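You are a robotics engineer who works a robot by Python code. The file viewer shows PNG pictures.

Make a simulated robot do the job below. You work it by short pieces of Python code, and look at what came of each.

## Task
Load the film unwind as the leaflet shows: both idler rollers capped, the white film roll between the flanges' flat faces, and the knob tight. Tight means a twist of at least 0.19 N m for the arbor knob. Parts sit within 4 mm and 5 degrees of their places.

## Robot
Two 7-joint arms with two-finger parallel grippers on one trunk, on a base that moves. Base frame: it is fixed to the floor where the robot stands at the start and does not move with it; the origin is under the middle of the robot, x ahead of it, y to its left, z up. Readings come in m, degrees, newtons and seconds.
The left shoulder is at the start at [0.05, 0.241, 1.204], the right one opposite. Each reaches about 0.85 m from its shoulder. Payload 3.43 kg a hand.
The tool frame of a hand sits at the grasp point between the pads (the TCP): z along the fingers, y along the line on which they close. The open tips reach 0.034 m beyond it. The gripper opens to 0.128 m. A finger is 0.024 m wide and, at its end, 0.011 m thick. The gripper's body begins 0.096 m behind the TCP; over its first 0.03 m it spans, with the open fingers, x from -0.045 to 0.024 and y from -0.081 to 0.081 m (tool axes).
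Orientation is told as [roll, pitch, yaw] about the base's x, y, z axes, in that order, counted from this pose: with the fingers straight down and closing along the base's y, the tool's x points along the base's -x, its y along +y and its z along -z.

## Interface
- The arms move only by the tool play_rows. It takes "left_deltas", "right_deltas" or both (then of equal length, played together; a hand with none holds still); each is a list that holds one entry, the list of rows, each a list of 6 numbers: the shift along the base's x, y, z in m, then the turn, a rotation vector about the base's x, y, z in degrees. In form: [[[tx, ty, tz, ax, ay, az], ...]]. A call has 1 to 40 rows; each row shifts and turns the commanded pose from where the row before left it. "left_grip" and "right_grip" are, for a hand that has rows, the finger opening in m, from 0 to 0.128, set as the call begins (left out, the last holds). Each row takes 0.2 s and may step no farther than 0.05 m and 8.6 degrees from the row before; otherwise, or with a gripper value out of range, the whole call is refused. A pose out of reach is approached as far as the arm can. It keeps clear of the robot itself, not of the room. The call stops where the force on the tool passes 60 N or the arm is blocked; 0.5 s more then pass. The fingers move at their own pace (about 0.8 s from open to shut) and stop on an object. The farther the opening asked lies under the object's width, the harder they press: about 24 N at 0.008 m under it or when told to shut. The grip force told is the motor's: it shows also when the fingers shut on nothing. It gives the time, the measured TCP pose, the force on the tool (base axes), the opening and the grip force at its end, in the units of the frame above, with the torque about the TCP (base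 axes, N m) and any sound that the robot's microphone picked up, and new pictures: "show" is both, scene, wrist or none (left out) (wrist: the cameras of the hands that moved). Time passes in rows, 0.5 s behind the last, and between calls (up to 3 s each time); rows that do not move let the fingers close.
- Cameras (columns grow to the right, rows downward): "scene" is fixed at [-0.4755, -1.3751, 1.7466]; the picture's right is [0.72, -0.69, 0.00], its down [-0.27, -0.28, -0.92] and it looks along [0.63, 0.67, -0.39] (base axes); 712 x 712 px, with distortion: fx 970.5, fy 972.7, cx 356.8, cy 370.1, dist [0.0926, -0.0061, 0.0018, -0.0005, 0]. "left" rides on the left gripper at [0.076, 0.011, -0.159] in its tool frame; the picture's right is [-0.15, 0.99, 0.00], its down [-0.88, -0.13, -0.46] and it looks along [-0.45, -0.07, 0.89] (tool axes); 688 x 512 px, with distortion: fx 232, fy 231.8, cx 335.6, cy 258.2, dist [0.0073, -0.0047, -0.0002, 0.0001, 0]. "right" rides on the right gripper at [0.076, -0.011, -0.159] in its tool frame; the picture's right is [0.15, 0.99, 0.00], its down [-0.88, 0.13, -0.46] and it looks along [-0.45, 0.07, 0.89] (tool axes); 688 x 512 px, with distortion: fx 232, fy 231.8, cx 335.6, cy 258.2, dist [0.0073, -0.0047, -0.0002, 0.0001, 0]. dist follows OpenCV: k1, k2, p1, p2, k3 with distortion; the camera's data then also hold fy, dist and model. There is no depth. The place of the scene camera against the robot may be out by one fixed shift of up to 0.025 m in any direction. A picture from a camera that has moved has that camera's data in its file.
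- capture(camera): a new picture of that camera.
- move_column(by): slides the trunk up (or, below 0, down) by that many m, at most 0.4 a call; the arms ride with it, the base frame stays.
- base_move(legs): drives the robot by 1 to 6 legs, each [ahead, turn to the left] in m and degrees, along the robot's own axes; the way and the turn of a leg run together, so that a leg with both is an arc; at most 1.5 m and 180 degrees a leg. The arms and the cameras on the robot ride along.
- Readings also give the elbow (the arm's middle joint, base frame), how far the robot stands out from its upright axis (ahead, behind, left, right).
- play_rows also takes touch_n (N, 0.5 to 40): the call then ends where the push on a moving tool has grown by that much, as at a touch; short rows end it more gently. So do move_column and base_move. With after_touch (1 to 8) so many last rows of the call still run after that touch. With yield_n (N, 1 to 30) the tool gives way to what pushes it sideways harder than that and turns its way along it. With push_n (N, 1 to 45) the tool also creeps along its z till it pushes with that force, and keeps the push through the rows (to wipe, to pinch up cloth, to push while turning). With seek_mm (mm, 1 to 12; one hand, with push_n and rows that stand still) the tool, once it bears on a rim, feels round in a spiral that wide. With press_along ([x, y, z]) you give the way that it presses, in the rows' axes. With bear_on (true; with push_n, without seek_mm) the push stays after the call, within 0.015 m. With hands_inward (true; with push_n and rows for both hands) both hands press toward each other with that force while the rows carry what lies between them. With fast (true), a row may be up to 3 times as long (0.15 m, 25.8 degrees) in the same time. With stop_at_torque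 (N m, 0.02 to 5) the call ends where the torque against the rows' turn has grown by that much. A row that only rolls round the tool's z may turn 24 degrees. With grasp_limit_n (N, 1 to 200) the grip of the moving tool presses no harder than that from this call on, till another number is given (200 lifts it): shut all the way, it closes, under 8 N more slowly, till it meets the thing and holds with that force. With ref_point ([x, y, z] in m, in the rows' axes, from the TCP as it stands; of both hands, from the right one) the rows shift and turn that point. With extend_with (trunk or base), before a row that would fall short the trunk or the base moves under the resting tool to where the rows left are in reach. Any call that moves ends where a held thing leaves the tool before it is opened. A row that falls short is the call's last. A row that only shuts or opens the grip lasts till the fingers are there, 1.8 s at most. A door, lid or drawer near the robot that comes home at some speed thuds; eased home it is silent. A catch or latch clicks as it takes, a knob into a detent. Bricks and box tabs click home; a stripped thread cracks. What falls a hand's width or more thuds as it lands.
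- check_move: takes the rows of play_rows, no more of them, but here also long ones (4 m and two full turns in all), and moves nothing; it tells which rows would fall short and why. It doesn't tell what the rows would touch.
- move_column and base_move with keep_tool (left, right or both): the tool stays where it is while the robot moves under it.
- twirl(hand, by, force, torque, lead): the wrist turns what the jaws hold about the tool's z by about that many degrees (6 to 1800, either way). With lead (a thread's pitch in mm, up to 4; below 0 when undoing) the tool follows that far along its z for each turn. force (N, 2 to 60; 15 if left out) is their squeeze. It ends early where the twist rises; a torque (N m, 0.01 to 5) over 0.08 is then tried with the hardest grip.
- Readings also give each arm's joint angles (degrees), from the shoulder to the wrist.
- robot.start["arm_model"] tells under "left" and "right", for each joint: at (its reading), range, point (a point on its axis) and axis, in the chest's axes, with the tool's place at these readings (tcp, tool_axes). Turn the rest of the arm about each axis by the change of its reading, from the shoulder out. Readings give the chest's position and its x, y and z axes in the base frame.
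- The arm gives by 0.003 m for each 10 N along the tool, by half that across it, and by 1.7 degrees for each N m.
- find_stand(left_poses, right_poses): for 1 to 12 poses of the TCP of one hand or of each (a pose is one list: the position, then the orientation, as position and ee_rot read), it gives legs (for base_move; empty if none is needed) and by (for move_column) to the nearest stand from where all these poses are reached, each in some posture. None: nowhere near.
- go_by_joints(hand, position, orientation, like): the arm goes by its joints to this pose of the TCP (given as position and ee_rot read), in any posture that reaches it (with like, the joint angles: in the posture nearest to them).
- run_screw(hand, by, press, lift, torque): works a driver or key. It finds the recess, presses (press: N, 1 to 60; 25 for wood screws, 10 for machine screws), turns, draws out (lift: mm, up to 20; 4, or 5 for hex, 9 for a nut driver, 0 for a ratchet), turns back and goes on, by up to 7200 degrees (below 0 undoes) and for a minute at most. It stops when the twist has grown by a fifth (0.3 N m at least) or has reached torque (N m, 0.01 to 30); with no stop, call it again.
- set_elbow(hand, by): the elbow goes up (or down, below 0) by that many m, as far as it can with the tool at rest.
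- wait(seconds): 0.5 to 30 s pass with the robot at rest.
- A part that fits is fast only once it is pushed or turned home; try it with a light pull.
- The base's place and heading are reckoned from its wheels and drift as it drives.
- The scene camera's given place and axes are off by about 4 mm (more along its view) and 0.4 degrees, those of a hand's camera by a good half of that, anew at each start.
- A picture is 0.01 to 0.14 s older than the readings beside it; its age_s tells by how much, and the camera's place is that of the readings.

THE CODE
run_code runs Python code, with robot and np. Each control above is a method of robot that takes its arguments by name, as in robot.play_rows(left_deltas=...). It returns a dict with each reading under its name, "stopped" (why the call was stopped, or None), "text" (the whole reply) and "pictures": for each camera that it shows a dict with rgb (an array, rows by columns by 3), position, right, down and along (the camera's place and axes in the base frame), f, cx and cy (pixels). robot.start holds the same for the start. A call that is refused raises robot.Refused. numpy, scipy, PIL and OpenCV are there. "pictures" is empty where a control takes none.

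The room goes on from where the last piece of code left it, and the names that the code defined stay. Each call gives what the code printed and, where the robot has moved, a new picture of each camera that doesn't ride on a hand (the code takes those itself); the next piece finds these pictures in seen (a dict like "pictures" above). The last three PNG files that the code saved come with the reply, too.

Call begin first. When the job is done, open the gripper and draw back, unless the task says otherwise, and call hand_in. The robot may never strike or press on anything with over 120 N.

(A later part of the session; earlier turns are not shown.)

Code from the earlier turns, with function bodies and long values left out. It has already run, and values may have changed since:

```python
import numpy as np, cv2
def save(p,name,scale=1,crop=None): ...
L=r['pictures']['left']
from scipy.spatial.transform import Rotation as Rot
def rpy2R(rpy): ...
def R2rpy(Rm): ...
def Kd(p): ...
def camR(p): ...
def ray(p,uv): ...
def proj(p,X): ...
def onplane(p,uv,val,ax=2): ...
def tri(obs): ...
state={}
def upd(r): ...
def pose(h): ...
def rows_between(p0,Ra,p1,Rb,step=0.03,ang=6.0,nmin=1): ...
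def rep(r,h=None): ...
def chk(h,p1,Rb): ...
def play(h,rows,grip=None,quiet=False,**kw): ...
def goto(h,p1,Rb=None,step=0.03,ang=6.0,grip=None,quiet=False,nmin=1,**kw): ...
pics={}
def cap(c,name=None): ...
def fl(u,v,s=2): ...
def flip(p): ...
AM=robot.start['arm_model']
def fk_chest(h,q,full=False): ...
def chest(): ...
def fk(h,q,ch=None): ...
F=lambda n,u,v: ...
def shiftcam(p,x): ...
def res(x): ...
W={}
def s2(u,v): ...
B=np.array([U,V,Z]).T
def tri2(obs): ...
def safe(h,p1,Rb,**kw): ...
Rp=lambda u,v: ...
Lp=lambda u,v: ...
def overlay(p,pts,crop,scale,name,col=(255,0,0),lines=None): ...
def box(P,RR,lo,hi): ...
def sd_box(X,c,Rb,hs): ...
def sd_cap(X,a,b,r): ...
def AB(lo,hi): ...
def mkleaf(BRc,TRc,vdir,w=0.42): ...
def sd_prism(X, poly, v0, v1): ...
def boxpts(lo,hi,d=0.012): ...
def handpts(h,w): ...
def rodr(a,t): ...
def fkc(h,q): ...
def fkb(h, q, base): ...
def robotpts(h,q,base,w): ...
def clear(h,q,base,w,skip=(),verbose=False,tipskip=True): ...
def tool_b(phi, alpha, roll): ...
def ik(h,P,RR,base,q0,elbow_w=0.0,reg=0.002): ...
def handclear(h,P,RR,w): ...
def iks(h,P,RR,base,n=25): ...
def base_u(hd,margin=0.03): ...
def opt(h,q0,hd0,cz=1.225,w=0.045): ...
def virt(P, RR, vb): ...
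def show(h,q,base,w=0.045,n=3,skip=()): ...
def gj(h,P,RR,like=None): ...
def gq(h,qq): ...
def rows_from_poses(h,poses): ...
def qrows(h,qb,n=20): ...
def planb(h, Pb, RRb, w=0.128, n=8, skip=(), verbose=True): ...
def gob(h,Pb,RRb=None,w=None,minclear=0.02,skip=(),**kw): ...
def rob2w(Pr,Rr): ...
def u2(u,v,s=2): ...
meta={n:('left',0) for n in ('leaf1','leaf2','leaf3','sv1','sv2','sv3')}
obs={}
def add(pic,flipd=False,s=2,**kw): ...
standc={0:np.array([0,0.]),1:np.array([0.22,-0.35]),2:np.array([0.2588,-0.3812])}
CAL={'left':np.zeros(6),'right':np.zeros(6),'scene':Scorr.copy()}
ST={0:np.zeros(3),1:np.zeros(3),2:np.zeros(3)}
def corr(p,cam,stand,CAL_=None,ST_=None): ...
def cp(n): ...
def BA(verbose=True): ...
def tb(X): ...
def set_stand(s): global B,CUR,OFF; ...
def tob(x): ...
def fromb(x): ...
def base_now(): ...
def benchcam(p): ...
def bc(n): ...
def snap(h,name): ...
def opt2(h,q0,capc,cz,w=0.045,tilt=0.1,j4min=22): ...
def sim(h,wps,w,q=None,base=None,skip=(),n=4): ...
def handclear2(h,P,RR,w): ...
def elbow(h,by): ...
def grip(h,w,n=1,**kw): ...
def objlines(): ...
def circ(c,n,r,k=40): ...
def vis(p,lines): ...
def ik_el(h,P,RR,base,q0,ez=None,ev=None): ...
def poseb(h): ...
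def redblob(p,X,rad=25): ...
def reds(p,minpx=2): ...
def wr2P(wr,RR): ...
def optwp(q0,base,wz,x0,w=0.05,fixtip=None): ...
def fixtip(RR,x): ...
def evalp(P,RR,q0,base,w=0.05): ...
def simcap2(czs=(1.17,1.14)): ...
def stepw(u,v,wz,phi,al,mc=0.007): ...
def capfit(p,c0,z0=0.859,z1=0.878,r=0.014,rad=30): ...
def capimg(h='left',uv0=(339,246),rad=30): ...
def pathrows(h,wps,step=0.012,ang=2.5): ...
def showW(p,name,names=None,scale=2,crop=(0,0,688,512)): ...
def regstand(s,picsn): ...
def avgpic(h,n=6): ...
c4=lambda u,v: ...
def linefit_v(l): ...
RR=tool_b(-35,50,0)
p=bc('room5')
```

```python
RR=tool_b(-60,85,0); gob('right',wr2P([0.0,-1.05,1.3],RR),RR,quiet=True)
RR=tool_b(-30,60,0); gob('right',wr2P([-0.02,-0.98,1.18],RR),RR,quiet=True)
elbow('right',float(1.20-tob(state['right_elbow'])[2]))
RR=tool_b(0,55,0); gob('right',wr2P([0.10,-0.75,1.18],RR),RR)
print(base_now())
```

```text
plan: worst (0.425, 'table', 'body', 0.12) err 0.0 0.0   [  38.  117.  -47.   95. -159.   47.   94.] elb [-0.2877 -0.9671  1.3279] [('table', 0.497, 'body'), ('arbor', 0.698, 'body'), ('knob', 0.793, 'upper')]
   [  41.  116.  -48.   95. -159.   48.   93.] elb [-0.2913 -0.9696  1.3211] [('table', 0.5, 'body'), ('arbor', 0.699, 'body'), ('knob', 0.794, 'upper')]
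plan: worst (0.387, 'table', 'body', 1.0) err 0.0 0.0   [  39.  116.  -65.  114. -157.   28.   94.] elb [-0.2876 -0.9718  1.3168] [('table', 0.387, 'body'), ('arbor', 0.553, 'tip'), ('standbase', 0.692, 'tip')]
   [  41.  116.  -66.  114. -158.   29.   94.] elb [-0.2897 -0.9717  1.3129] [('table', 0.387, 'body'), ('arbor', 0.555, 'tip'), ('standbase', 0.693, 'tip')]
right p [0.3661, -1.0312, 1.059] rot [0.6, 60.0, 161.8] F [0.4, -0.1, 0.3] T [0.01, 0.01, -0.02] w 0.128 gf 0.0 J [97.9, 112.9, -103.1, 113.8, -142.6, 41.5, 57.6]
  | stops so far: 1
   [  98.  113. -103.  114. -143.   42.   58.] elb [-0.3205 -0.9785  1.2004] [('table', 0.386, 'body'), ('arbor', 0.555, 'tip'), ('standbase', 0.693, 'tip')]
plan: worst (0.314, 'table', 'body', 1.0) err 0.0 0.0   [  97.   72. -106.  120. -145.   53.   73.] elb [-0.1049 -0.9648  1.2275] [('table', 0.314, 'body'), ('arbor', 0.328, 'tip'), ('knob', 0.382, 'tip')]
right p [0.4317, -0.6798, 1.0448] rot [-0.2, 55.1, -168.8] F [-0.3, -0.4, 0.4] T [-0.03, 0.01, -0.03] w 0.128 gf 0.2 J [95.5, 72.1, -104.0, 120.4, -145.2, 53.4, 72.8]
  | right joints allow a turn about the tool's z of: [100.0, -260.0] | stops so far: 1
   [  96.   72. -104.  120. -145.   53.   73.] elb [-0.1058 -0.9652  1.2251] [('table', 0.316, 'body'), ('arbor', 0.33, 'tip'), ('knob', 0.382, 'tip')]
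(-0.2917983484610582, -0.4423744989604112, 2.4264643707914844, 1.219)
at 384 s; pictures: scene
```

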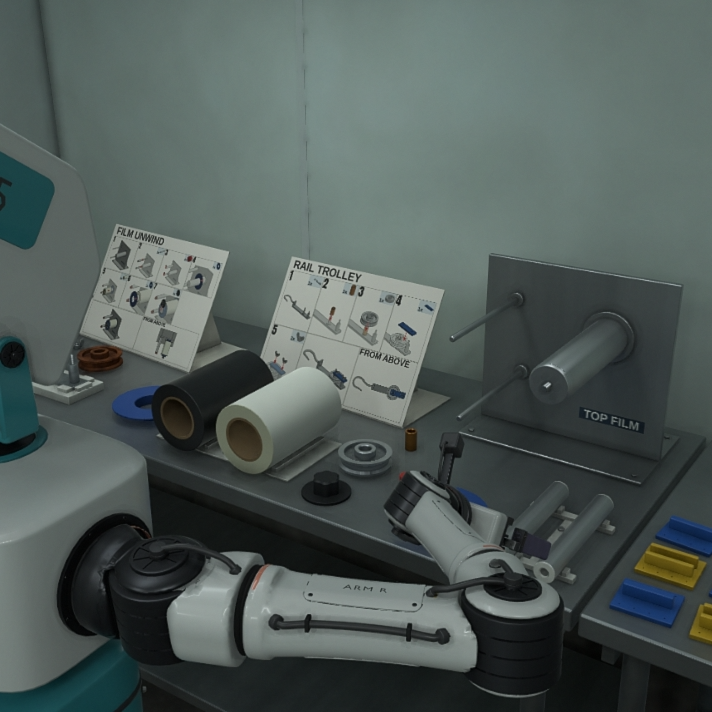

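```python
for n in W: print(n,np.round(tob(W[n]),4),len(obs[n]))
print(ST,standc,CUR)
print(AM['left']['range'],AM['right']['range'])
```

```text
plateTL [ 0.9541 -0.397   1.2166] 3
plateTR [ 0.9507 -0.7778  1.2158] 3
baseFL [ 0.8446 -0.3995  0.8655] 7
baseFR [ 0.8492 -0.7771  0.8661] 5
pinU [ 0.6797 -0.4694  1.1382] 2
pinL [ 0.6746 -0.4906  0.9911] 6
pinUroot [ 0.9386 -0.4676  1.1392] 5
pinLroot [ 0.9377 -0.4873  0.9886] 7
stud [ 0.6559 -0.6622  1.1003] 2
cap1 [ 1.0011 -0.3463  0.8767] 5
bush [ 0.7375 -0.3507  0.8988] 8
leaf2TR [ 0.95   -0.2963  1.1245] 5
leaf2TL [0.9678 0.1235 1.1273] 7
leaf2BR [ 0.8021 -0.2905  0.8644] 6
leaf2back [ 0.9914 -0.2969  0.8607] 6
pulley [ 0.6258 -0.3162  0.899 ] 4
leaf1BR [0.7697 0.2817 0.867 ] 10
leaf1BL [0.8064 0.7046 0.8643] 4
leaf1TR [0.9187 0.2728 1.1246] 3
leaf2backL [1.0096 0.1205 0.8645] 6
cap2 [ 1.0667 -0.1694  0.8821] 4
gusR [ 0.9875 -0.217   0.8862] 3
gusL [0.9947 0.0404 0.8645] 3
baseBL [ 1.0678 -0.3914  0.8939] 2
hole1 [0.735  0.2064 0.8714] 8
hole2 [0.7281 0.1318 0.8714] 7
leaf1back [0.9559 0.2656 0.8657] 7
stgus [ 1.0657 -0.4573  0.8932] 2
boltB [ 1.0492 -0.407   0.913 ] 2
boltF [ 0.863  -0.4182  0.8687] 7
{0: array([0., 0., 0.]), 1: array([ 0.0008, -0.0012,  0.0006]), 2: array([-0.0008,  0.0011, -0.0061]), 3: array([0.0033, 0.0013, 0.0013]), 4: array([0.0033, 0.0013, 0.0013])} {0: array([0., 0.]), 1: array([ 0.22, -0.35]), 2: array([ 0.2588, -0.3812]), 3: array([ 0.2569, -0.3839]), 4: array([-0.2016, -0.4964])} 4
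[[-66.0, 170.0], [-23.0, 147.0], [-147.0, 147.0], [2.0, 144.0], [-164.0, 164.0], [-115.0, 115.0], [-172.0, 172.0]] [[-66.0, 170.0], [-23.0, 147.0], [-147.0, 147.0], [2.0, 144.0], [-164.0, 164.0], [-115.0, 115.0], [-172.0, 172.0]]
at 384 s; pictures: none, as the robot has not moved
```

```python
ps=snap('scene','s_c2_0'); save(ps,'a.png',2)
pr=snap('right','r_c2_0'); showW(pr,'b.png')
pl=snap('left','l_c2_0'); showW(pl,'c.png')
print(base_now(),poseb('left'),poseb('right'),state['stands out'])
```

```text
(-0.2917983484610582, -0.4423744989604112, 2.4264643707914844, 1.219) (array([0.2702, 0.1059, 1.24  ]), array([[ 0.2511,  0.2603,  0.9323],
       [ 0.0695, -0.9655,  0.2509],
       [ 0.9655,  0.0018, -0.2605]])) (array([ 0.2914, -0.7508,  1.0448]), array([[ 0.5721, -0.0011,  0.8202],
       [-0.0022, -1.    ,  0.0003],
       [ 0.8202, -0.002 , -0.5721]])) [0.636, 0.28, 0.607, 0.595]
at 384 s; pictures: a.png, b.png, c.png
```

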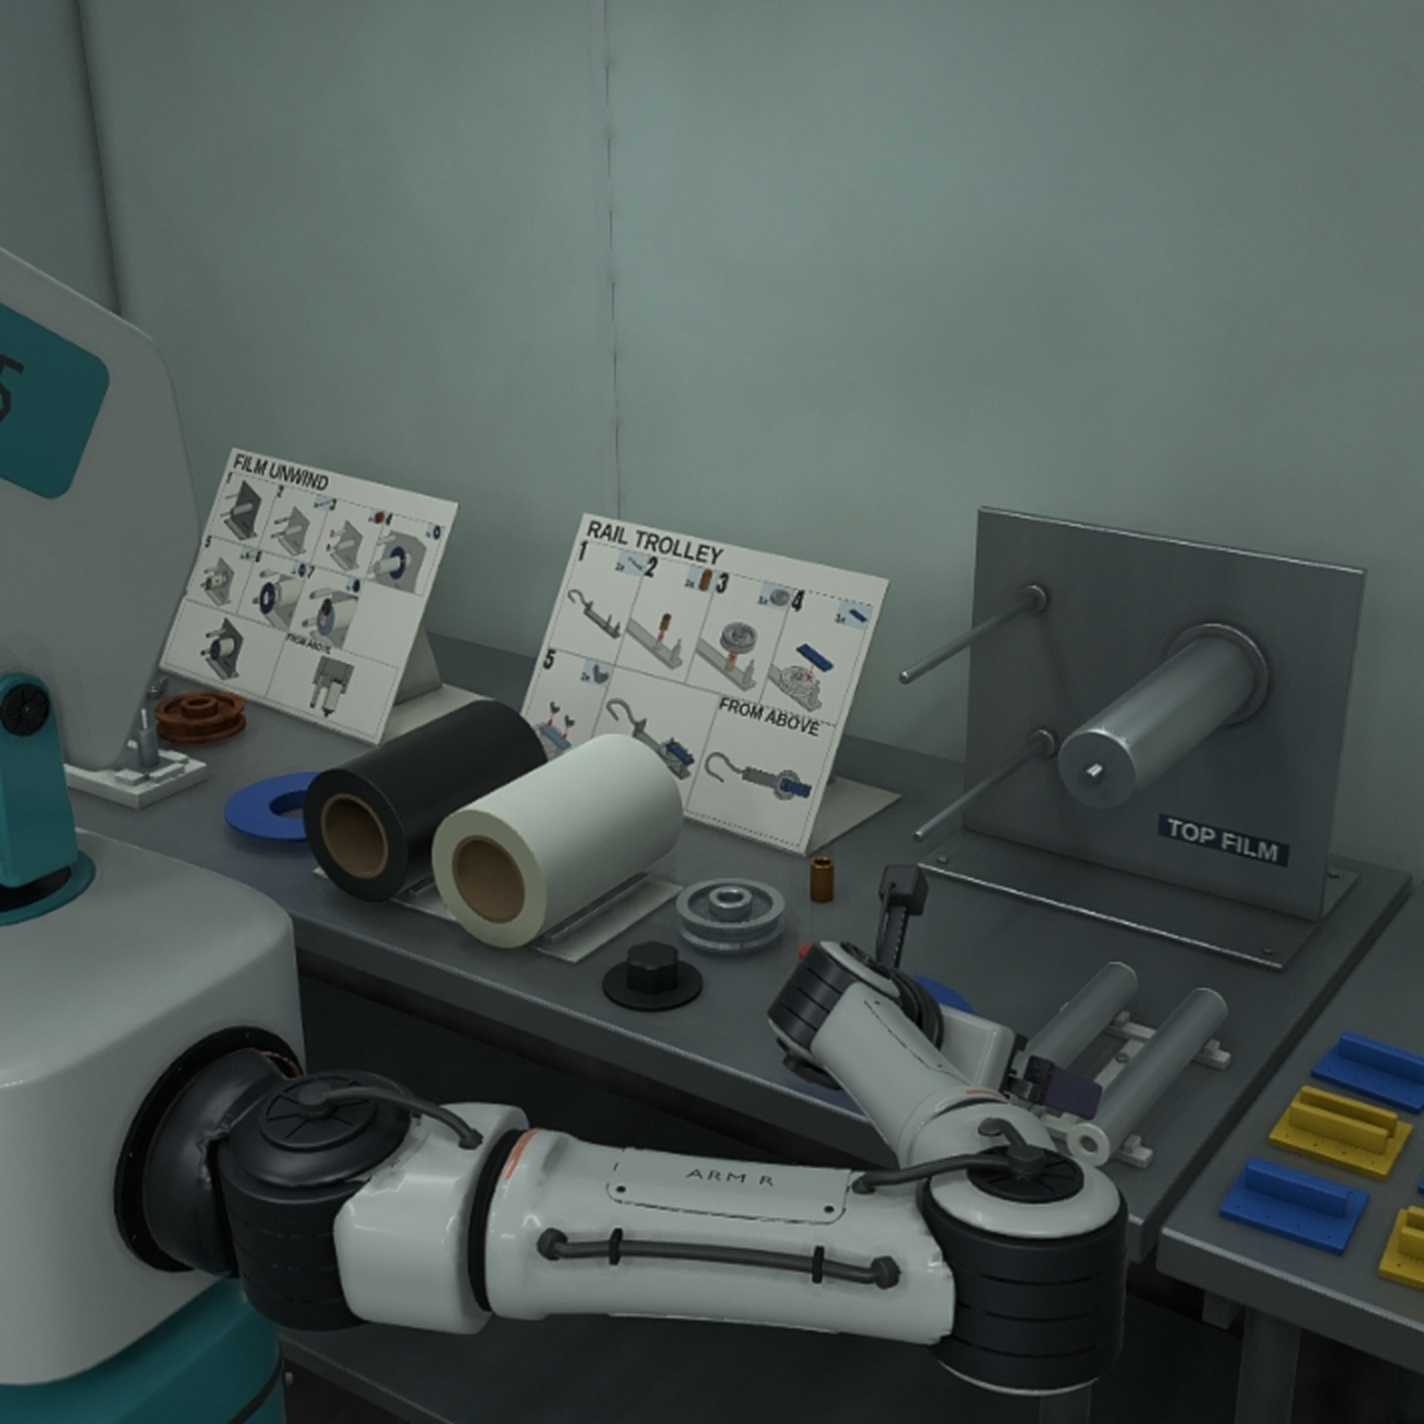

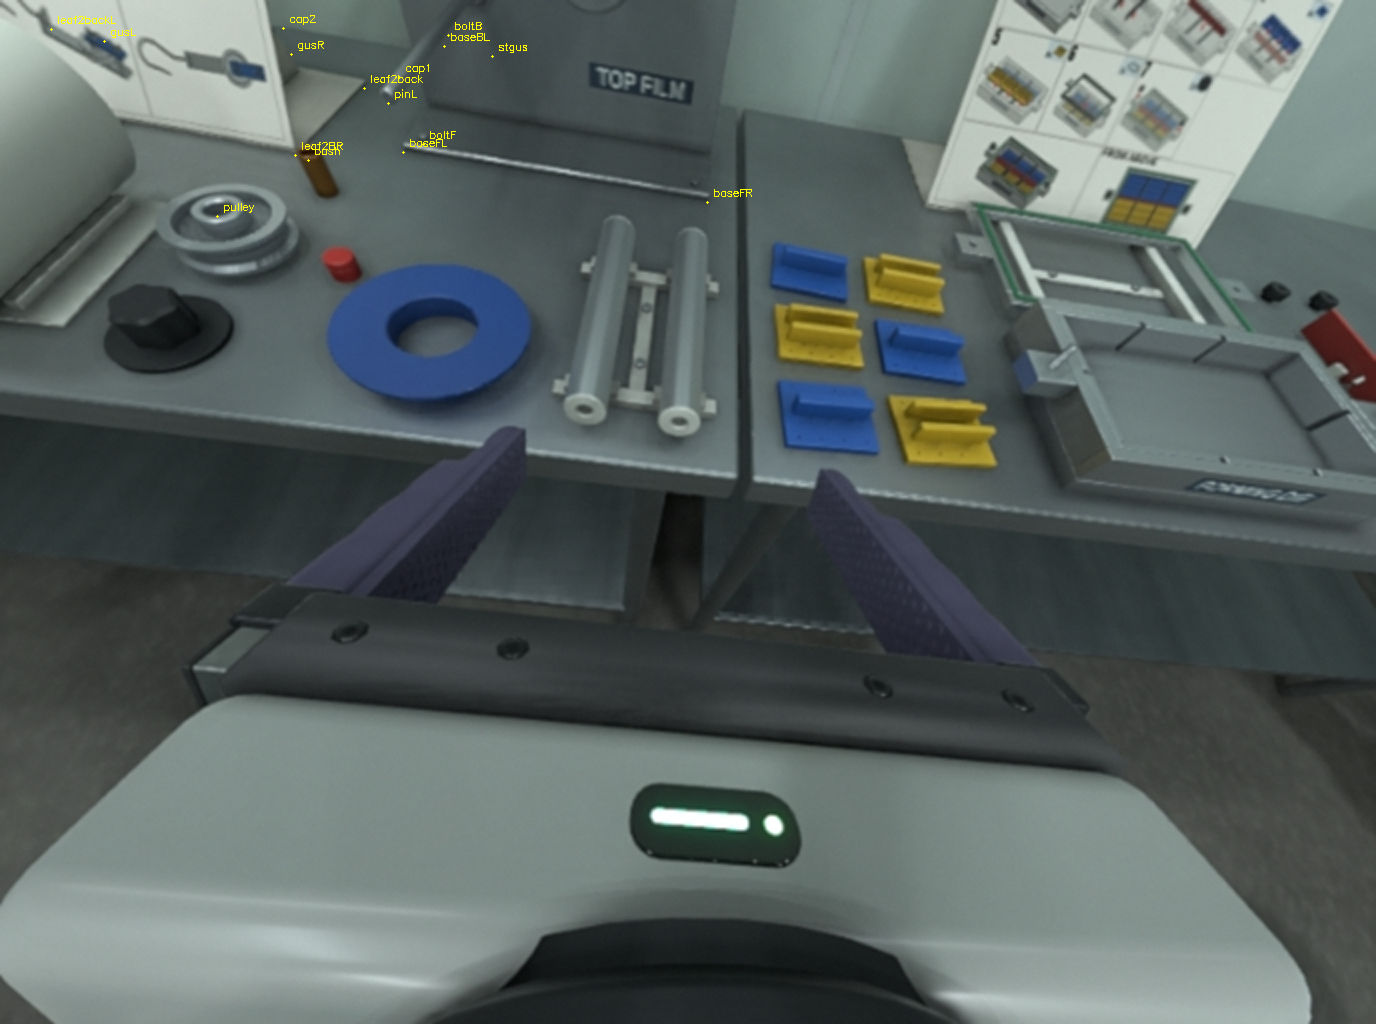

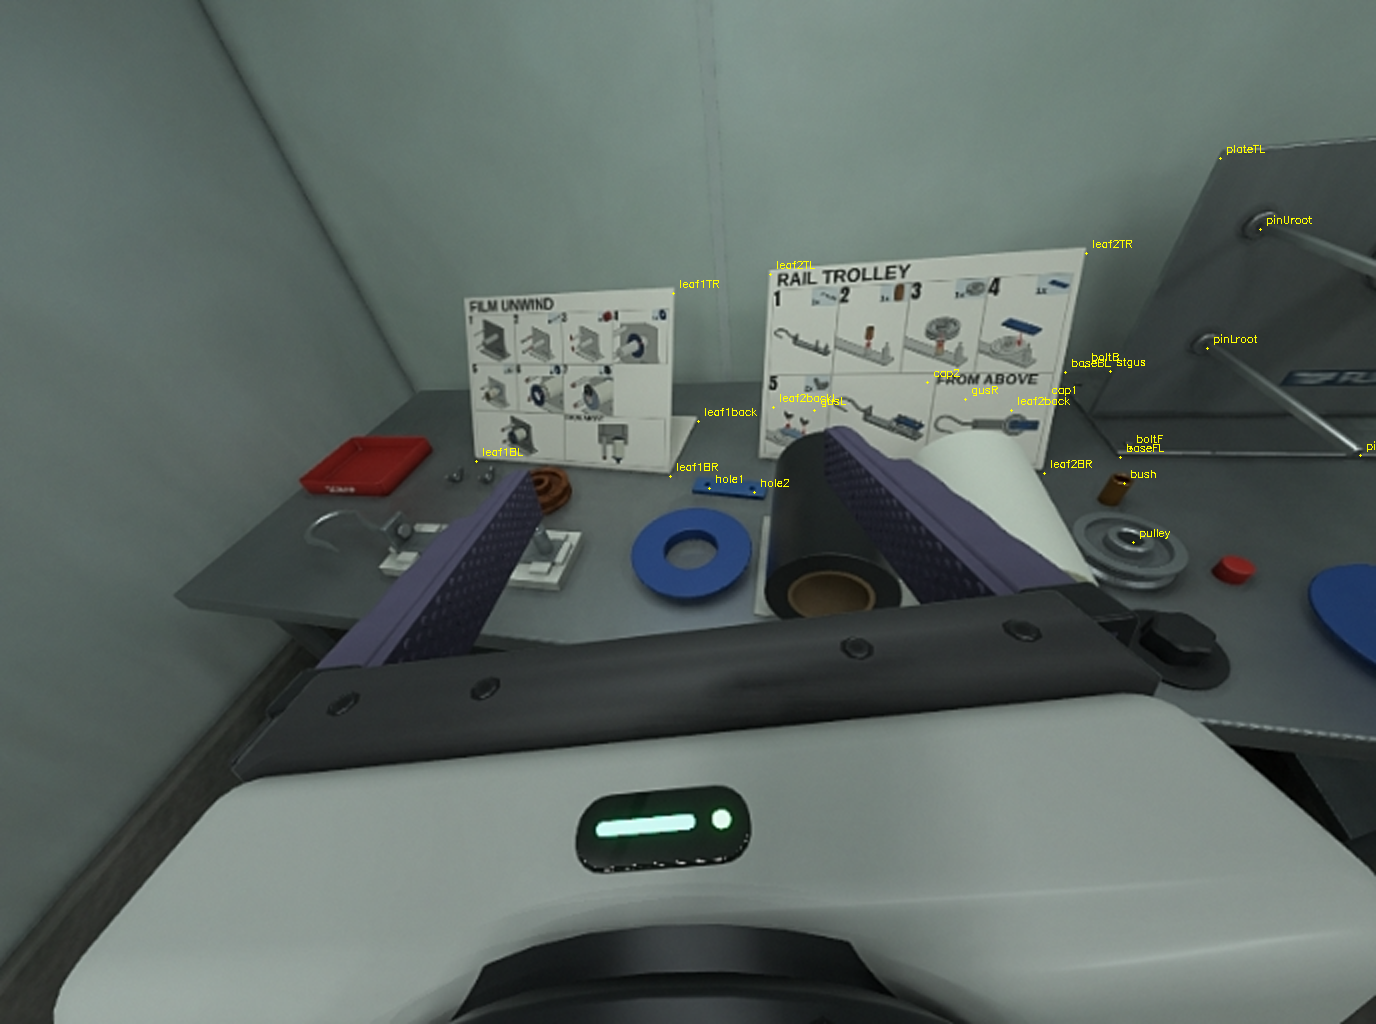

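```python
r=robot.base_move(legs=[[0,-2.4],[0.26,0]]); upd(r); rep(r)
standc[5]=np.array(state['robot x, y, heading'][:2]); ST[5]=ST[4].copy(); set_stand(5)
print(base_now(),poseb('left')[0],poseb('right')[0])
pr=snap('right','r5_0'); showW(pr,'b.png')
pl=snap('left','l5_0'); showW(pl,'c.png')
```

```text
left p [0.526, 0.1874, 1.2392] rot [0.3, 75.0, -155.7] F [0.0, 0.5, 0.0] T [0.01, 0.0, 0.0] w 0.1276 gf 0.1 J [129.7, 87.7, -115.7, 106.1, 46.6, -41.9, -130.5]
right p [0.6781, -0.6551, 1.0453] rot [0.0, 55.0, -171.4] F [-0.8, 0.3, 0.0] T [0.04, -0.02, 0.0] w 0.128 gf 0.1 J [95.5, 72.1, -104.0, 120.4, -145.2, 53.5, 72.7]
  | stops so far: 1
(-0.02892204508808387, -0.4439185262797799, -0.1509795077600282, 1.2187) [0.5556 0.0802 1.2392] [ 0.5378 -0.7757  1.0453]
at 386 s; pictures: scene, b.png, c.png
```

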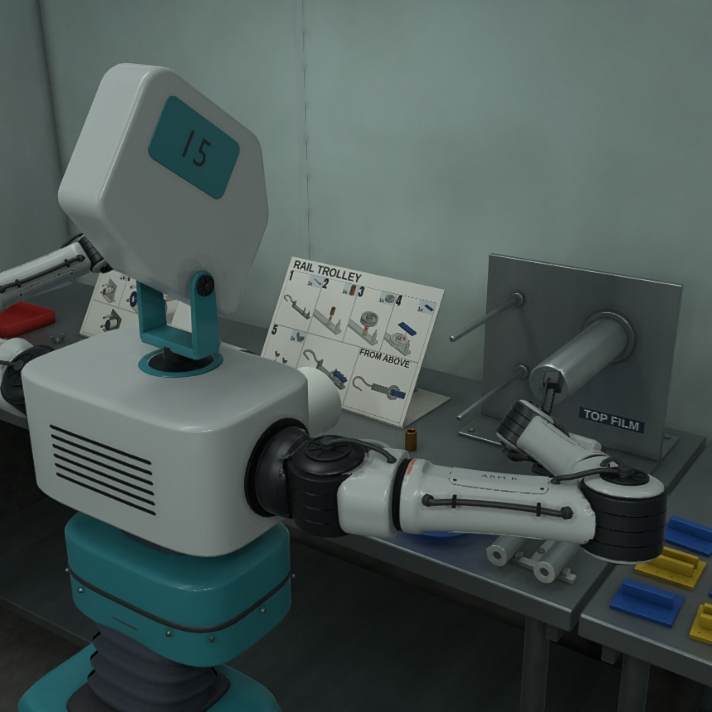

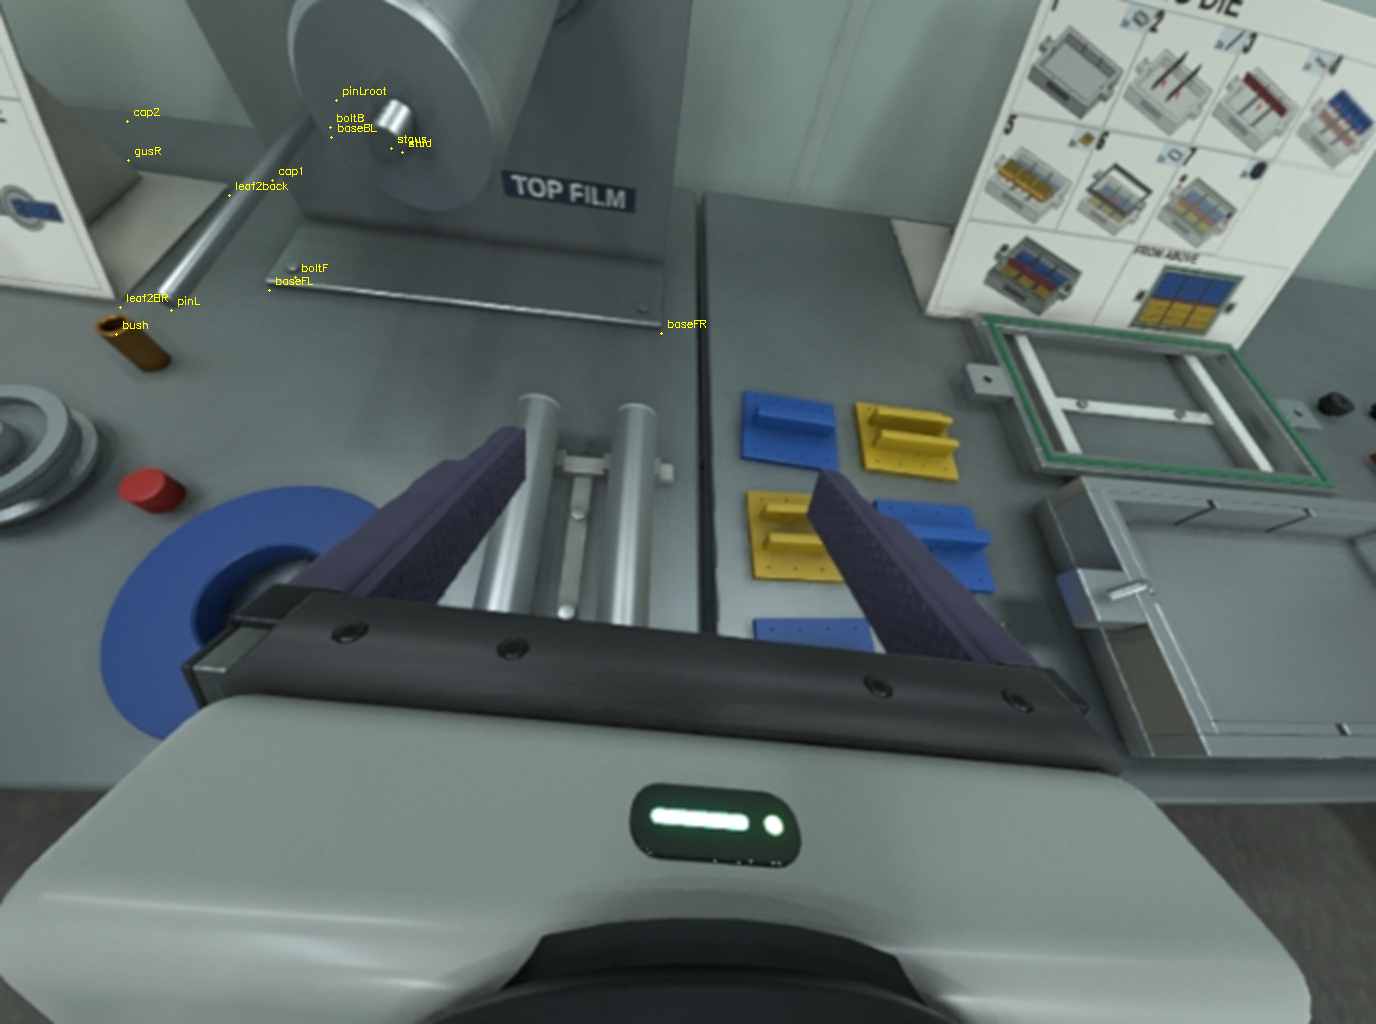

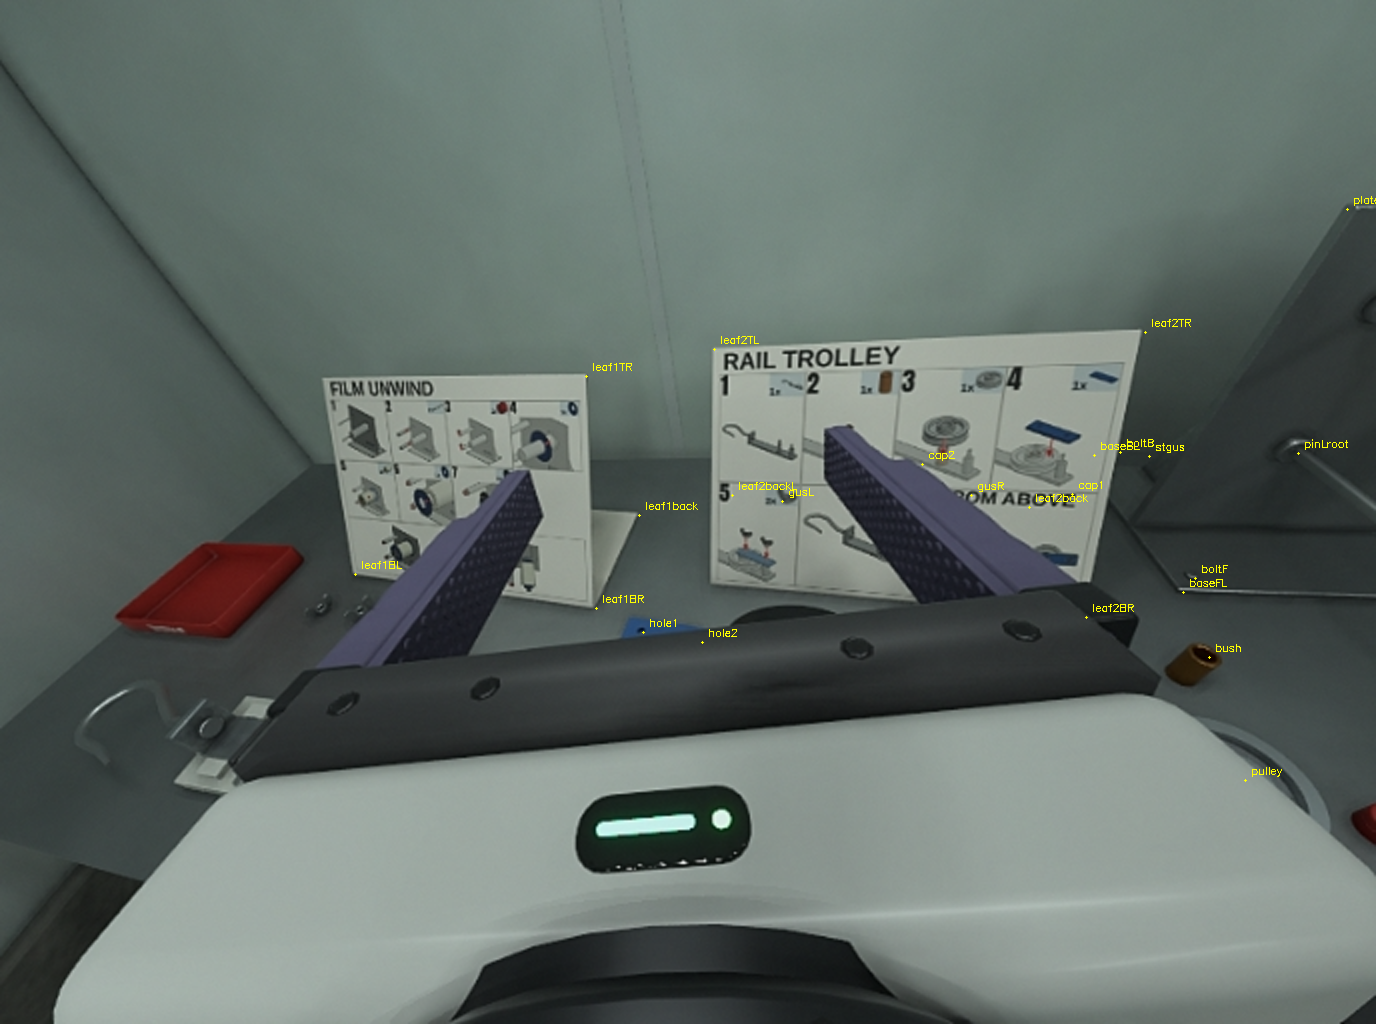

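```python
add('r5_0',baseFL=(267,281),baseFR=(662,325),boltF=(292,268),leaf2BR=(117,298),bush=(112,325),leaf2back=(229,184),pinL=(165,296))
add('l5_0',leaf2TR=(1141,330),leaf2TL=(712,348),leaf1TR=(586,374),leaf1BL=(355,574),leaf1BR=(594,607),leaf1back=(638,514),hole1=(641,630),bush=(1203,656),baseFL=(1179,591),plateTL=(1343,205))
print(CAL)
regstand(5,['r5_0','l5_0'])
for k in ['r5_0','l5_0']:
    print(k,{n:np.round(proj(cp(k),W[n])[0]-obs[n][k],1) for n in obs if k in obs[n]})
print({k:meta[k] for k in meta if any(k in obs[n] for n in obs)})
for k in ['r5_0','l5_0','r_c2_0']: print(k,pics[k].keys(),pics[k].get('age_s'))
pr2=snap('right','r5_1'); showW(pr2,'b.png'); print(pics['r5_0']['position'],pics['r5_1']['position'])
```

```text
{'left': array([-0.0016,  0.0024, -0.0016,  0.0059,  0.0008,  0.0012]), 'right': array([ 0.0006, -0.0008, -0.0035, -0.    ,  0.007 ,  0.0079]), 'scene': array([-0.0101, -0.0044,  0.0106,  0.0095,  0.0013, -0.0044])}
stand 5 [ 0.0001 -0.0019] 0.04510026969605762 rms 1.75 (-0.03267905715819846, -0.44650025867520954, -0.18092459505046465, 1.2187)
r5_0 {'baseFL': array([-0.,  3.]), 'baseFR': array([-2. ,  2.6]), 'pinL': array([1.9, 4.4]), 'bush': array([1.3, 2.9]), 'leaf2BR': array([0.7, 3. ]), 'leaf2back': array([-0.5,  4.1]), 'boltF': array([0.7, 3.1])}
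l5_0 {'plateTL': array([-2.3,  1.6]), 'baseFL': array([-0.7, -1. ]), 'bush': array([-0.1, -1.3]), 'leaf2TR': array([-1.1,  0.1]), 'leaf2TL': array([-0. , -0.1]), 'leaf1BR': array([ 0.1, -0.7]), 'leaf1BL': array([ 0.1, -0.9]), 'leaf1TR': array([-0.9,  0.5]), 'hole1': array([ 0.2, -0.2]), 'leaf1back': array([-0.2, -0.3])}
{'leaf1': ('left', 0), 'sv1': ('left', 0), 'sv2': ('left', 0), 'sv3': ('left', 0), 'sv4': ('right', 0), 'sv5': ('right', 0), 'S': ('scene', None), 'g1': ('left', 2), 'g2': ('left', 2), 'g3': ('left', 2), 'look2': ('left', 1), 'h1': ('left', 3), 'h2': ('left', 3), 'r5_0': ('right', 5), 'l5_0': ('left', 5)}
r5_0 dict_keys(['position', 'right', 'down', 'along', 'f', 'cx', 'cy', 'fy', 'dist', 'model', 'age_s', 'rgb']) 0.104
l5_0 dict_keys(['position', 'right', 'down', 'along', 'f', 'cx', 'cy', 'fy', 'dist', 'model', 'age_s', 'rgb']) 0.127
r_c2_0 dict_keys(['position', 'right', 'down', 'along', 'f', 'cx', 'cy', 'fy', 'dist', 'model', 'age_s', 'rgb']) 0.111
[ 0.5903 -0.6561  1.2002] [ 0.5903 -0.6561  1.2002]
at 386 s; pictures: b.png
```

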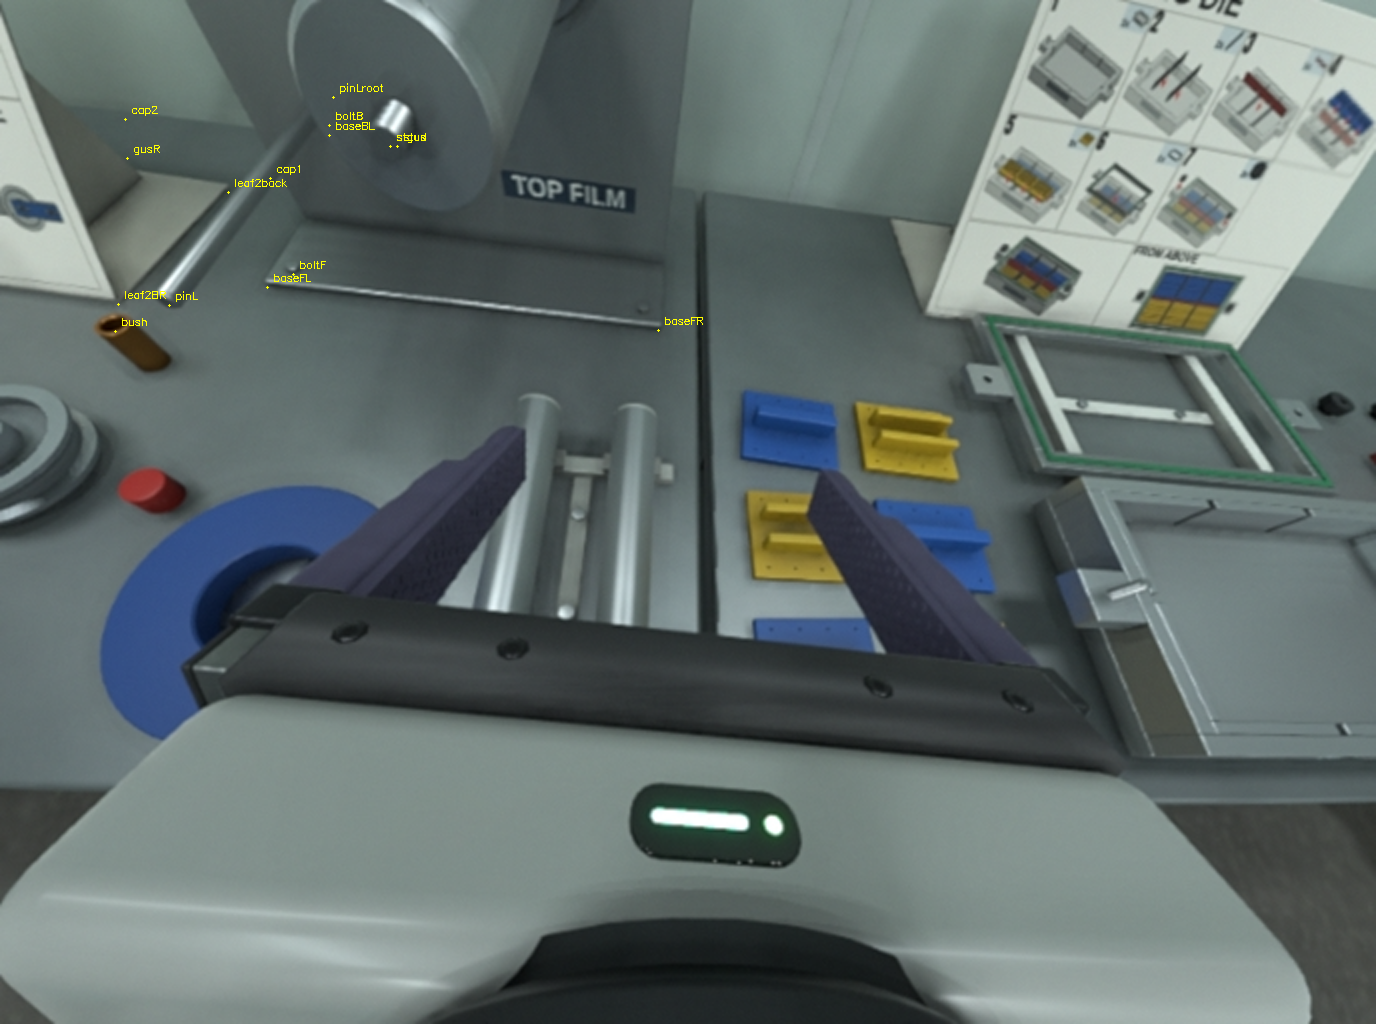

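```python
r=gob('right',[0.43,-0.73,0.97],tool_b(0,60,0),quiet=True)
p=snap('right','r5_2'); showW(p,'a.png')
r=gob('right',[0.47,-0.56,1.03],tool_b(-5,80,0),quiet=True)
p=snap('right','r5_3'); showW(p,'b.png')
r=gob('right',[0.53,-0.50,1.08],tool_b(0,85,0),quiet=True)
p=snap('right','r5_4'); showW(p,'c.png')
```

```text
plan: worst (0.113, 'arbor', 'tip', 0.12) err 0.0034 2.3   [  -9.   -1.   14.  139. -164.   71.  -11.] elb [-0.0132 -0.6881  0.9095] [('table', 0.159, 'box'), ('arbor', 0.225, 'tip'), ('pinL', 0.261, 'tip')]
Traceback (most recent call last):
  File "code111", line 1, in <module>
    r=gob('right',[0.43,-0.73,0.97],tool_b(0,60,0),quiet=True)
  File "code34", line 16, in gob
    if c<minclear or e>0.003: raise RuntimeError('plan')
                              ^^^^^^^^^^^^^^^^^^^^^^^^^^
RuntimeError: plan
at 386 s; pictures: none, as the robot has not moved
```

```python
R60=tool_b(0,60,0)
q=sim('right',[([0.48,-0.73,1.0],tool_b(0,35,0)),([0.55,-0.69,0.96],R60),([0.555,-0.69,0.893],R60),([0.555,-0.69,0.96],R60),([0.50,-0.55,0.995],R60),([0.50,-0.49,0.995],R60),([0.65,-0.49,0.995],R60),([0.50,-0.49,1.05],R60),([0.50,-0.47,1.144],R60),([0.65,-0.47,1.144],R60),([0.55,-0.47,1.144],tool_b(0,85,0)),([0.65,-0.47,1.14],tool_b(0,90,0)),([0.55,-0.49,0.99],tool_b(0,90,0)),([0.65,-0.49,0.99],tool_b(0,90,0))],0.045)
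```

```text
[ 0.48 -0.73  1.  ] (0.129, 'arbor', 'tip') e 0.0   [  98.   66. -105.  122. -122.   64.   65.] elb [ 0.1594 -0.9632  1.2344] [('arbor', 0.179, 'tip'), ('table', 0.204, 'box'), ('pinL', 0.255, 'tip')]
[ 0.55 -0.69  0.96] (0.126, 'table', 'box') e 0.0044   [  79.   56. -100.  115. -164.   58.   87.] elb [ 0.2005 -0.9348  1.1778] [('table', 0.126, 'box'), ('arbor', 0.138, 'tip'), ('pinL', 0.182, 'tip')]
[ 0.555 -0.69   0.893] (0.033, 'table', 'box') e 0.0073   [   9.  -23.   25.  106. -164.   52.  -43.] elb [ 0.0802 -0.5746  0.9365] [('table', 0.033, 'box'), ('arbor', 0.195, 'cam'), ('pinL', 0.208, 'tip')]
[ 0.555 -0.69   0.96 ] (0.059, 'table', 'box') e 0.0041   [  79.   56. -101.  114. -164.   57.   87.] elb [ 0.2028 -0.9331  1.1776] [('table', 0.125, 'box'), ('arbor', 0.135, 'tip'), ('pinL', 0.18, 'tip')]
[ 0.5   -0.55   0.995] (0.129, 'table', 'box') e 0.0   [ 115.   15. -139.  122. -153.   72.  135.] elb [ 0.2975 -0.7551  1.3328] [('pinL', 0.131, 'tip'), ('table', 0.153, 'box'), ('arbor', 0.169, 'tip')]
[ 0.5   -0.49   0.995] (0.129, 'pinL', 'tip') e 0.0   [ 112.    6. -133.  116. -146.   75.  134.] elb [ 0.3085 -0.7044  1.3234] [('pinL', 0.13, 'tip'), ('knob', 0.132, 'tip'), ('pulley', 0.149, 'tip')]
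[ 0.65  -0.49   0.995] (0.015, 'pinL', 'tip') e 0.0   [ 107.    4. -135.   83. -142.   51.  118.] elb [ 0.318  -0.6939  1.2934] [('pinL', 0.015, 'tip'), ('pinU', 0.097, 'cam'), ('arbor', 0.12, 'body')]
[ 0.5  -0.49  1.05] (0.027, 'pinL', 'tip') e 0.0   [ 121.    8. -129.  119. -139.   73.  129.] elb [ 0.289  -0.7169  1.3651] [('pinL', 0.14, 'tip'), ('pinU', 0.163, 'tip'), ('knob', 0.172, 'tip')]
[ 0.5   -0.47   1.144] (0.135, 'pinU', 'tip') e 0.0   [ 131.   10. -120.  116. -123.   70.  117.] elb [ 0.255  -0.7262  1.4141] [('pinU', 0.135, 'tip'), ('pinL', 0.187, 'tip'), ('arbor', 0.19, 'tip')]
[ 0.65  -0.47   1.144] (0.015, 'pinU', 'tip') e 0.0   [ 120.    6. -125.   83. -122.   54.   97.] elb [ 0.2897 -0.7053  1.3655] [('pinU', 0.015, 'tip'), ('pinL', 0.12, 'tip'), ('arbor', 0.127, 'tip')]
[ 0.55  -0.47   1.144] (0.019, 'pinU', 'tip') e 0.0   [ 120.    4. -129.  112. -157.   86.  132.] elb [ 0.2926 -0.6965  1.361 ] [('pinU', 0.088, 'tip'), ('pinL', 0.158, 'tip'), ('arbor', 0.159, 'tip')]
[ 0.65 -0.47  1.14] (0.015, 'pinU', 'tip') e 0.0   [ 113.    1. -136.   90. -164.   73.  133.] elb [ 0.3074 -0.6794  1.3276] [('pinU', 0.015, 'tip'), ('arbor', 0.127, 'finger'), ('pinL', 0.131, 'tip')]
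[ 0.55 -0.49  0.99] (0.028, 'pinU', 'tip') e 0.0048   [ 100.   -9. -147.   99. -164.   95.  150.] elb [ 0.3197 -0.6319  1.2571] [('pinL', 0.084, 'tip'), ('table', 0.092, 'box'), ('knob', 0.108, 'body')]
[ 0.65 -0.49  0.99] (0.012, 'pinL', 'tip') e 0.0061   [  97.   -8. -147.   77. -164.   76.  144.] elb [ 0.322  -0.6352  1.2392] [('pinL', 0.012, 'tip'), ('table', 0.096, 'box'), ('knob', 0.102, 'body')]
at 386 s; pictures: none, as the robot has not moved
```

```python
def flipw(q):
    q=np.array(q,float); q2=q.copy(); q2[4]=(q[4]+360)%360-180; q2[5]=-q[5]; q2[6]=(q[6]+360)%360-180; return q2
base=base_now(); q0=np.array(state['right_joint angles'])
keys=[([0.555,-0.69,0.893],R60),([0.555,-0.77,0.893],R60),([0.50,-0.49,0.995],R60),([0.65,-0.49,0.995],R60),([0.50,-0.47,1.144],R60),([0.65,-0.47,1.144],R60),([0.55,-0.49,0.99],tool_b(0,85,0)),([0.65,-0.49,0.99],tool_b(0,85,0)),([0.6,-0.47,1.14],tool_b(0,90,0)),([0.608,-0.422,0.894],tool_b(0,0,0))]
for ez in (1.15,1.08,1.02):
    print('ez',ez)
    for P,RR in keys:
        q,e=ik_el('right',np.array(P),RR,base,flipw(q0),ez=ez)
        print(P,round(e,4),np.round(q),np.round(flipw(q))[4:],np.round(fkb('right',q,base)[2][3],3))
```

```text
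ez 1.15
[0.555, -0.69, 0.893] 0.0 [  73.   51. -108.  107.   -2.  -55.  -77.] [178.  55. 103.] [ 0.213 -0.918  1.15 ]
[0.555, -0.77, 0.893] 0.0 [ 66.  63. -99. 105.  -4. -42. -83.] [176.  42.  97.] [ 0.159 -0.955  1.15 ]
[0.5, -0.49, 0.995] 0.0 [ 77.  22. -98. 116.  14. -91. -82.] [-166.   91.   98.] [ 0.302 -0.788  1.15 ]
[0.65, -0.49, 0.995] 0.0 [ 77.  16. -91.  83.  18. -67. -96.] [-162.   67.   84.] [ 0.312 -0.757  1.15 ]
[0.5, -0.47, 1.144] 0.0 [  76.   15.  -68.  116.   21. -107. -106.] [-159.  107.   74.] [ 0.313 -0.748  1.15 ]
[0.65, -0.47, 1.144] 0.0 [  75.    9.  -62.   83.   18.  -83. -122.] [-162.   83.   58.] [ 0.318 -0.718  1.15 ]
[0.55, -0.49, 0.99] 0.0 [  79.   16. -117.  102.  -13.  -91.  -63.] [167.  91. 117.] [ 0.312 -0.756  1.15 ]
[0.65, -0.49, 0.99] 0.0 [  79.   12. -114.   81.  -11.  -72.  -63.] [169.  72. 117.] [ 0.315 -0.737  1.15 ]
[0.6, -0.47, 1.14] 0.0 [ 77.  18. -90. 101. -13. -83. -89.] [167.  83.  91.] [ 0.309 -0.765  1.15 ]
[0.608, -0.422, 0.894] 0.0186 [  81.  -20.  -89.    8.   85.  -76. -152.] [-95.  76.  28.] [ 0.297 -0.562  1.174]
ez 1.08
[0.555, -0.69, 0.893] 0.0 [ 47.  52. -75. 107.  -2. -54. -98.] [178.  54.  82.] [ 0.17 -0.92  1.08]
[0.555, -0.77, 0.893] 0.0 [  33.   60.  -57.  105.    2.  -42. -108.] [-178.   42.   72.] [ 0.117 -0.947  1.08 ]
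[0.5, -0.49, 0.995] 0.0 [ 61.  22. -82. 116.   4. -94. -97.] [-176.   94.   83.] [ 0.276 -0.788  1.08 ]
[0.65, -0.49, 0.995] 0.0 [  62.   14.  -70.   83.    7.  -70. -112.] [-173.   70.   68.] [ 0.289 -0.744  1.08 ]
[0.5, -0.47, 1.144] 0.0 [  61.    7.  -55.  116.    5. -111. -123.] [-175.  111.   57.] [ 0.294 -0.709  1.08 ]
[0.65, -0.47, 1.144] 0.0 [  60.   -4.  -38.   83.   -3.  -86. -142.] [177.  86.  38.] [ 0.293 -0.654  1.08 ]
[0.55, -0.49, 0.99] 0.0 [ 63.  21. -99. 102. -25. -85. -79.] [155.  85. 101.] [ 0.279 -0.78   1.08 ]
[0.65, -0.49, 0.99] 0.0 [ 63.  16. -91.  81. -24. -67. -79.] [156.  67. 101.] [ 0.287 -0.753  1.08 ]
[0.6, -0.47, 1.14] 0.0 [  62.   16.  -73.  101.  -23.  -79. -103.] [157.  79.  77.] [ 0.286 -0.754  1.08 ]
[0.608, -0.422, 0.894] 0.0186 [  80.  -20.  -83.    8.   78.  -76. -152.] [-102.   76.   28.] [ 0.297 -0.562  1.174]
ez 1.02
[0.555, -0.69, 0.893] 0.0 [  27.   45.  -50.  107.   -2.  -54. -116.] [178.  54.  64.] [ 0.132 -0.897  1.02 ]
[0.555, -0.77, 0.893] 0.0 [  15.   49.  -32.  105.    7.  -43. -129.] [-173.   43.   51.] [ 0.088 -0.916  1.02 ]
[0.5, -0.49, 0.995] 0.0 [  47.   19.  -68.  116.   -5.  -94. -111.] [175.  94.  69.] [ 0.241 -0.771  1.02 ]
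[0.65, -0.49, 0.995] 0.0 [  48.    5.  -48.   83.   -6.  -71. -130.] [174.  71.  50.] [ 0.255 -0.703  1.02 ]
[0.5, -0.47, 1.144] 0.0 [  47.   -6.  -42.  116.  -14. -110. -144.] [166. 110.  36.] [ 0.251 -0.643  1.02 ]
[0.65, -0.47, 1.144] 0.0001 [  51.  -22.  -17.   83.  -23.  -81. -162.] [157.  81.  18.] [ 0.252 -0.569  1.054]
[0.55, -0.49, 0.99] 0.0 [ 47.  21. -81. 102. -35. -78. -92.] [145.  78.  88.] [ 0.237 -0.78   1.02 ]
[0.65, -0.49, 0.99] 0.0 [ 48.  13. -69.  81. -35. -60. -94.] [145.  60.  86.] [ 0.249 -0.741  1.02 ]
[0.6, -0.47, 1.14] 0.0 [  48.    9.  -57.  101.  -31.  -72. -118.] [149.  72.  62.] [ 0.253 -0.722  1.02 ]
[0.608, -0.422, 0.894] 0.0186 [  80.  -20.  -74.    8.   69.  -77. -152.] [-111.   77.   28.] [ 0.297 -0.563  1.174]
at 386 s; pictures: none, as the robot has not moved
```

```python
def jpath(h,qs,base=None,dq=4):
    base=base or base_now(); out=[]; qa=np.array(qs[0],float)
    for qb in qs[1:]:
        qb=np.array(qb,float); n=max(1,int(np.ceil(np.abs(qb-qa).max()/dq)))
        for t in np.linspace(0,1,n+1)[1:]: out.append(qa+(qb-qa)*t)
        qa=qb
    return out
def jcheck(h,path,w=0.128,base=None):
    base=base or base_now(); worst=(9,)
    for q in path:
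        o=clear(h,q,base,w); k=min(o,key=lambda n:o[n][0])
        if o[k][0]<worst[0]: worst=(round(float(o[k][0]),3),k,str(o[k][1]),np.round(q))
    return worst
q0=np.array(state['right_joint angles']); print(q0)
q1=np.array([98,80,-100,118,-145,28,73.]); q2=np.array([98,80,-100,118,-10,28,-62.]); q3=np.array([92,76,-104,120,-5,-45,-85.])
path=jpath('right',[q0,q1,q2,q3])
print(len(path),jcheck('right',path))
for q in [q0,q1,(q1+q2)/2,q2,q3]:
    P,RR,pts,_=fkb('right',q,base_now()); print(P,RR[:,2],RR[:,0],pts[3],pts[5])
```

```text
[  95.5   72.1 -104.   120.4 -145.2   53.5   72.7]
60 (0.062, 'arbor', 'tip', array([  92.,   76., -104.,  120.,   -5.,  -41.,  -84.]))
[ 0.5352 -0.7791  1.0444] [ 0.8177 -0.0395 -0.5743] [ 0.5737 -0.0272  0.8186] [ 0.1293 -0.9772  1.2248] [ 0.3422 -0.7697  1.1799]
[ 0.5562 -0.769   1.1401] [ 0.9245  0.2269 -0.3063] [ 0.3448 -0.1549  0.9258] [ 0.0886 -0.9899  1.2254] [ 0.338  -0.8225  1.2124]
[ 0.4846 -0.6795  1.095 ] [ 0.621   0.606  -0.4971] [0.5701 0.0861 0.8171] [ 0.0886 -0.9899  1.2254] [ 0.338  -0.8225  1.2123]
[ 0.4354 -0.6094  1.1835] [ 0.4126  0.9027 -0.122 ] [ 0.3606 -0.0388  0.9319] [ 0.0886 -0.9899  1.2254] [ 0.338  -0.8224  1.2124]
[ 0.5678 -0.798   1.1269] [ 0.99   -0.0219 -0.139 ] [0.1397 0.0339 0.9896] [ 0.1095 -0.9842  1.2171] [ 0.3342 -0.7928  1.1597]
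at 386 s; pictures: none, as the robot has not moved
```

```python
def jrows(h,path):
    base=base_now(); qa=np.array(state[h+'_joint angles']); Pa,Ra=fkb(h,qa,base)[:2]; rows=[]
    for q in path:
        P,RR=fkb(h,q,base)[:2]
        rows.append([*map(float,B@(P-Pa)),*map(float,B@np.degrees(Rot.from_matrix(RR@Ra.T).as_rotvec()))]); Pa,Ra=P,RR
    return rows
def jgo(h,qs,dq=4,w=None,minclear=0.03):
    path=jpath(h,[state[h+'_joint angles']]+list(qs),dq=dq); w=w or state[h+'_gripper_width']
    wc=jcheck(h,path,w); print('jplan',len(path),wc)
    if wc[0]<minclear: raise RuntimeError('plan')
    rows=jrows(h,path)
    while rows:
        r=play(h,rows[:40],quiet=True); rows=rows[40:]
        if r.get('stopped'): raise RuntimeError('stopped')
    show(h,np.array(state[h+'_joint angles']),base_now(),w); return r
q1=np.array([98,84,-100,120,-145,28,73.]); q2=np.array([98,84,-100,120,-10,28,-62.])
r=jgo('right',[q1,(q1+q2)/2]); print(poseb('right')[0])
r=jgo('right',[q2]); print(poseb('right')[0])
```

```text
jplan 24 (0.08, 'arbor', 'tip', array([  97.,   79., -102.,  120., -145.,   39.,   73.]))
   [ 95.  84. -97. 120. -78.  28.   6.] elb [ 0.0674 -0.9944  1.221 ] [('arbor', 0.127, 'tip'), ('table', 0.243, 'box'), ('pinU', 0.25, 'tip')]
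[ 0.4737 -0.6968  1.0965]
jplan 17 (0.125, 'arbor', 'tip', array([ 96.,  84., -98., 120., -66.,  28.,  -6.]))
   [ 83.  84. -84. 120. -14.  28. -59.] elb [ 0.0668 -0.9943  1.2146] [('arbor', 0.157, 'tip'), ('pinU', 0.226, 'tip'), ('pinL', 0.262, 'tip')]
[ 0.426  -0.626   1.1856]
at 395 s; pictures: scene
```

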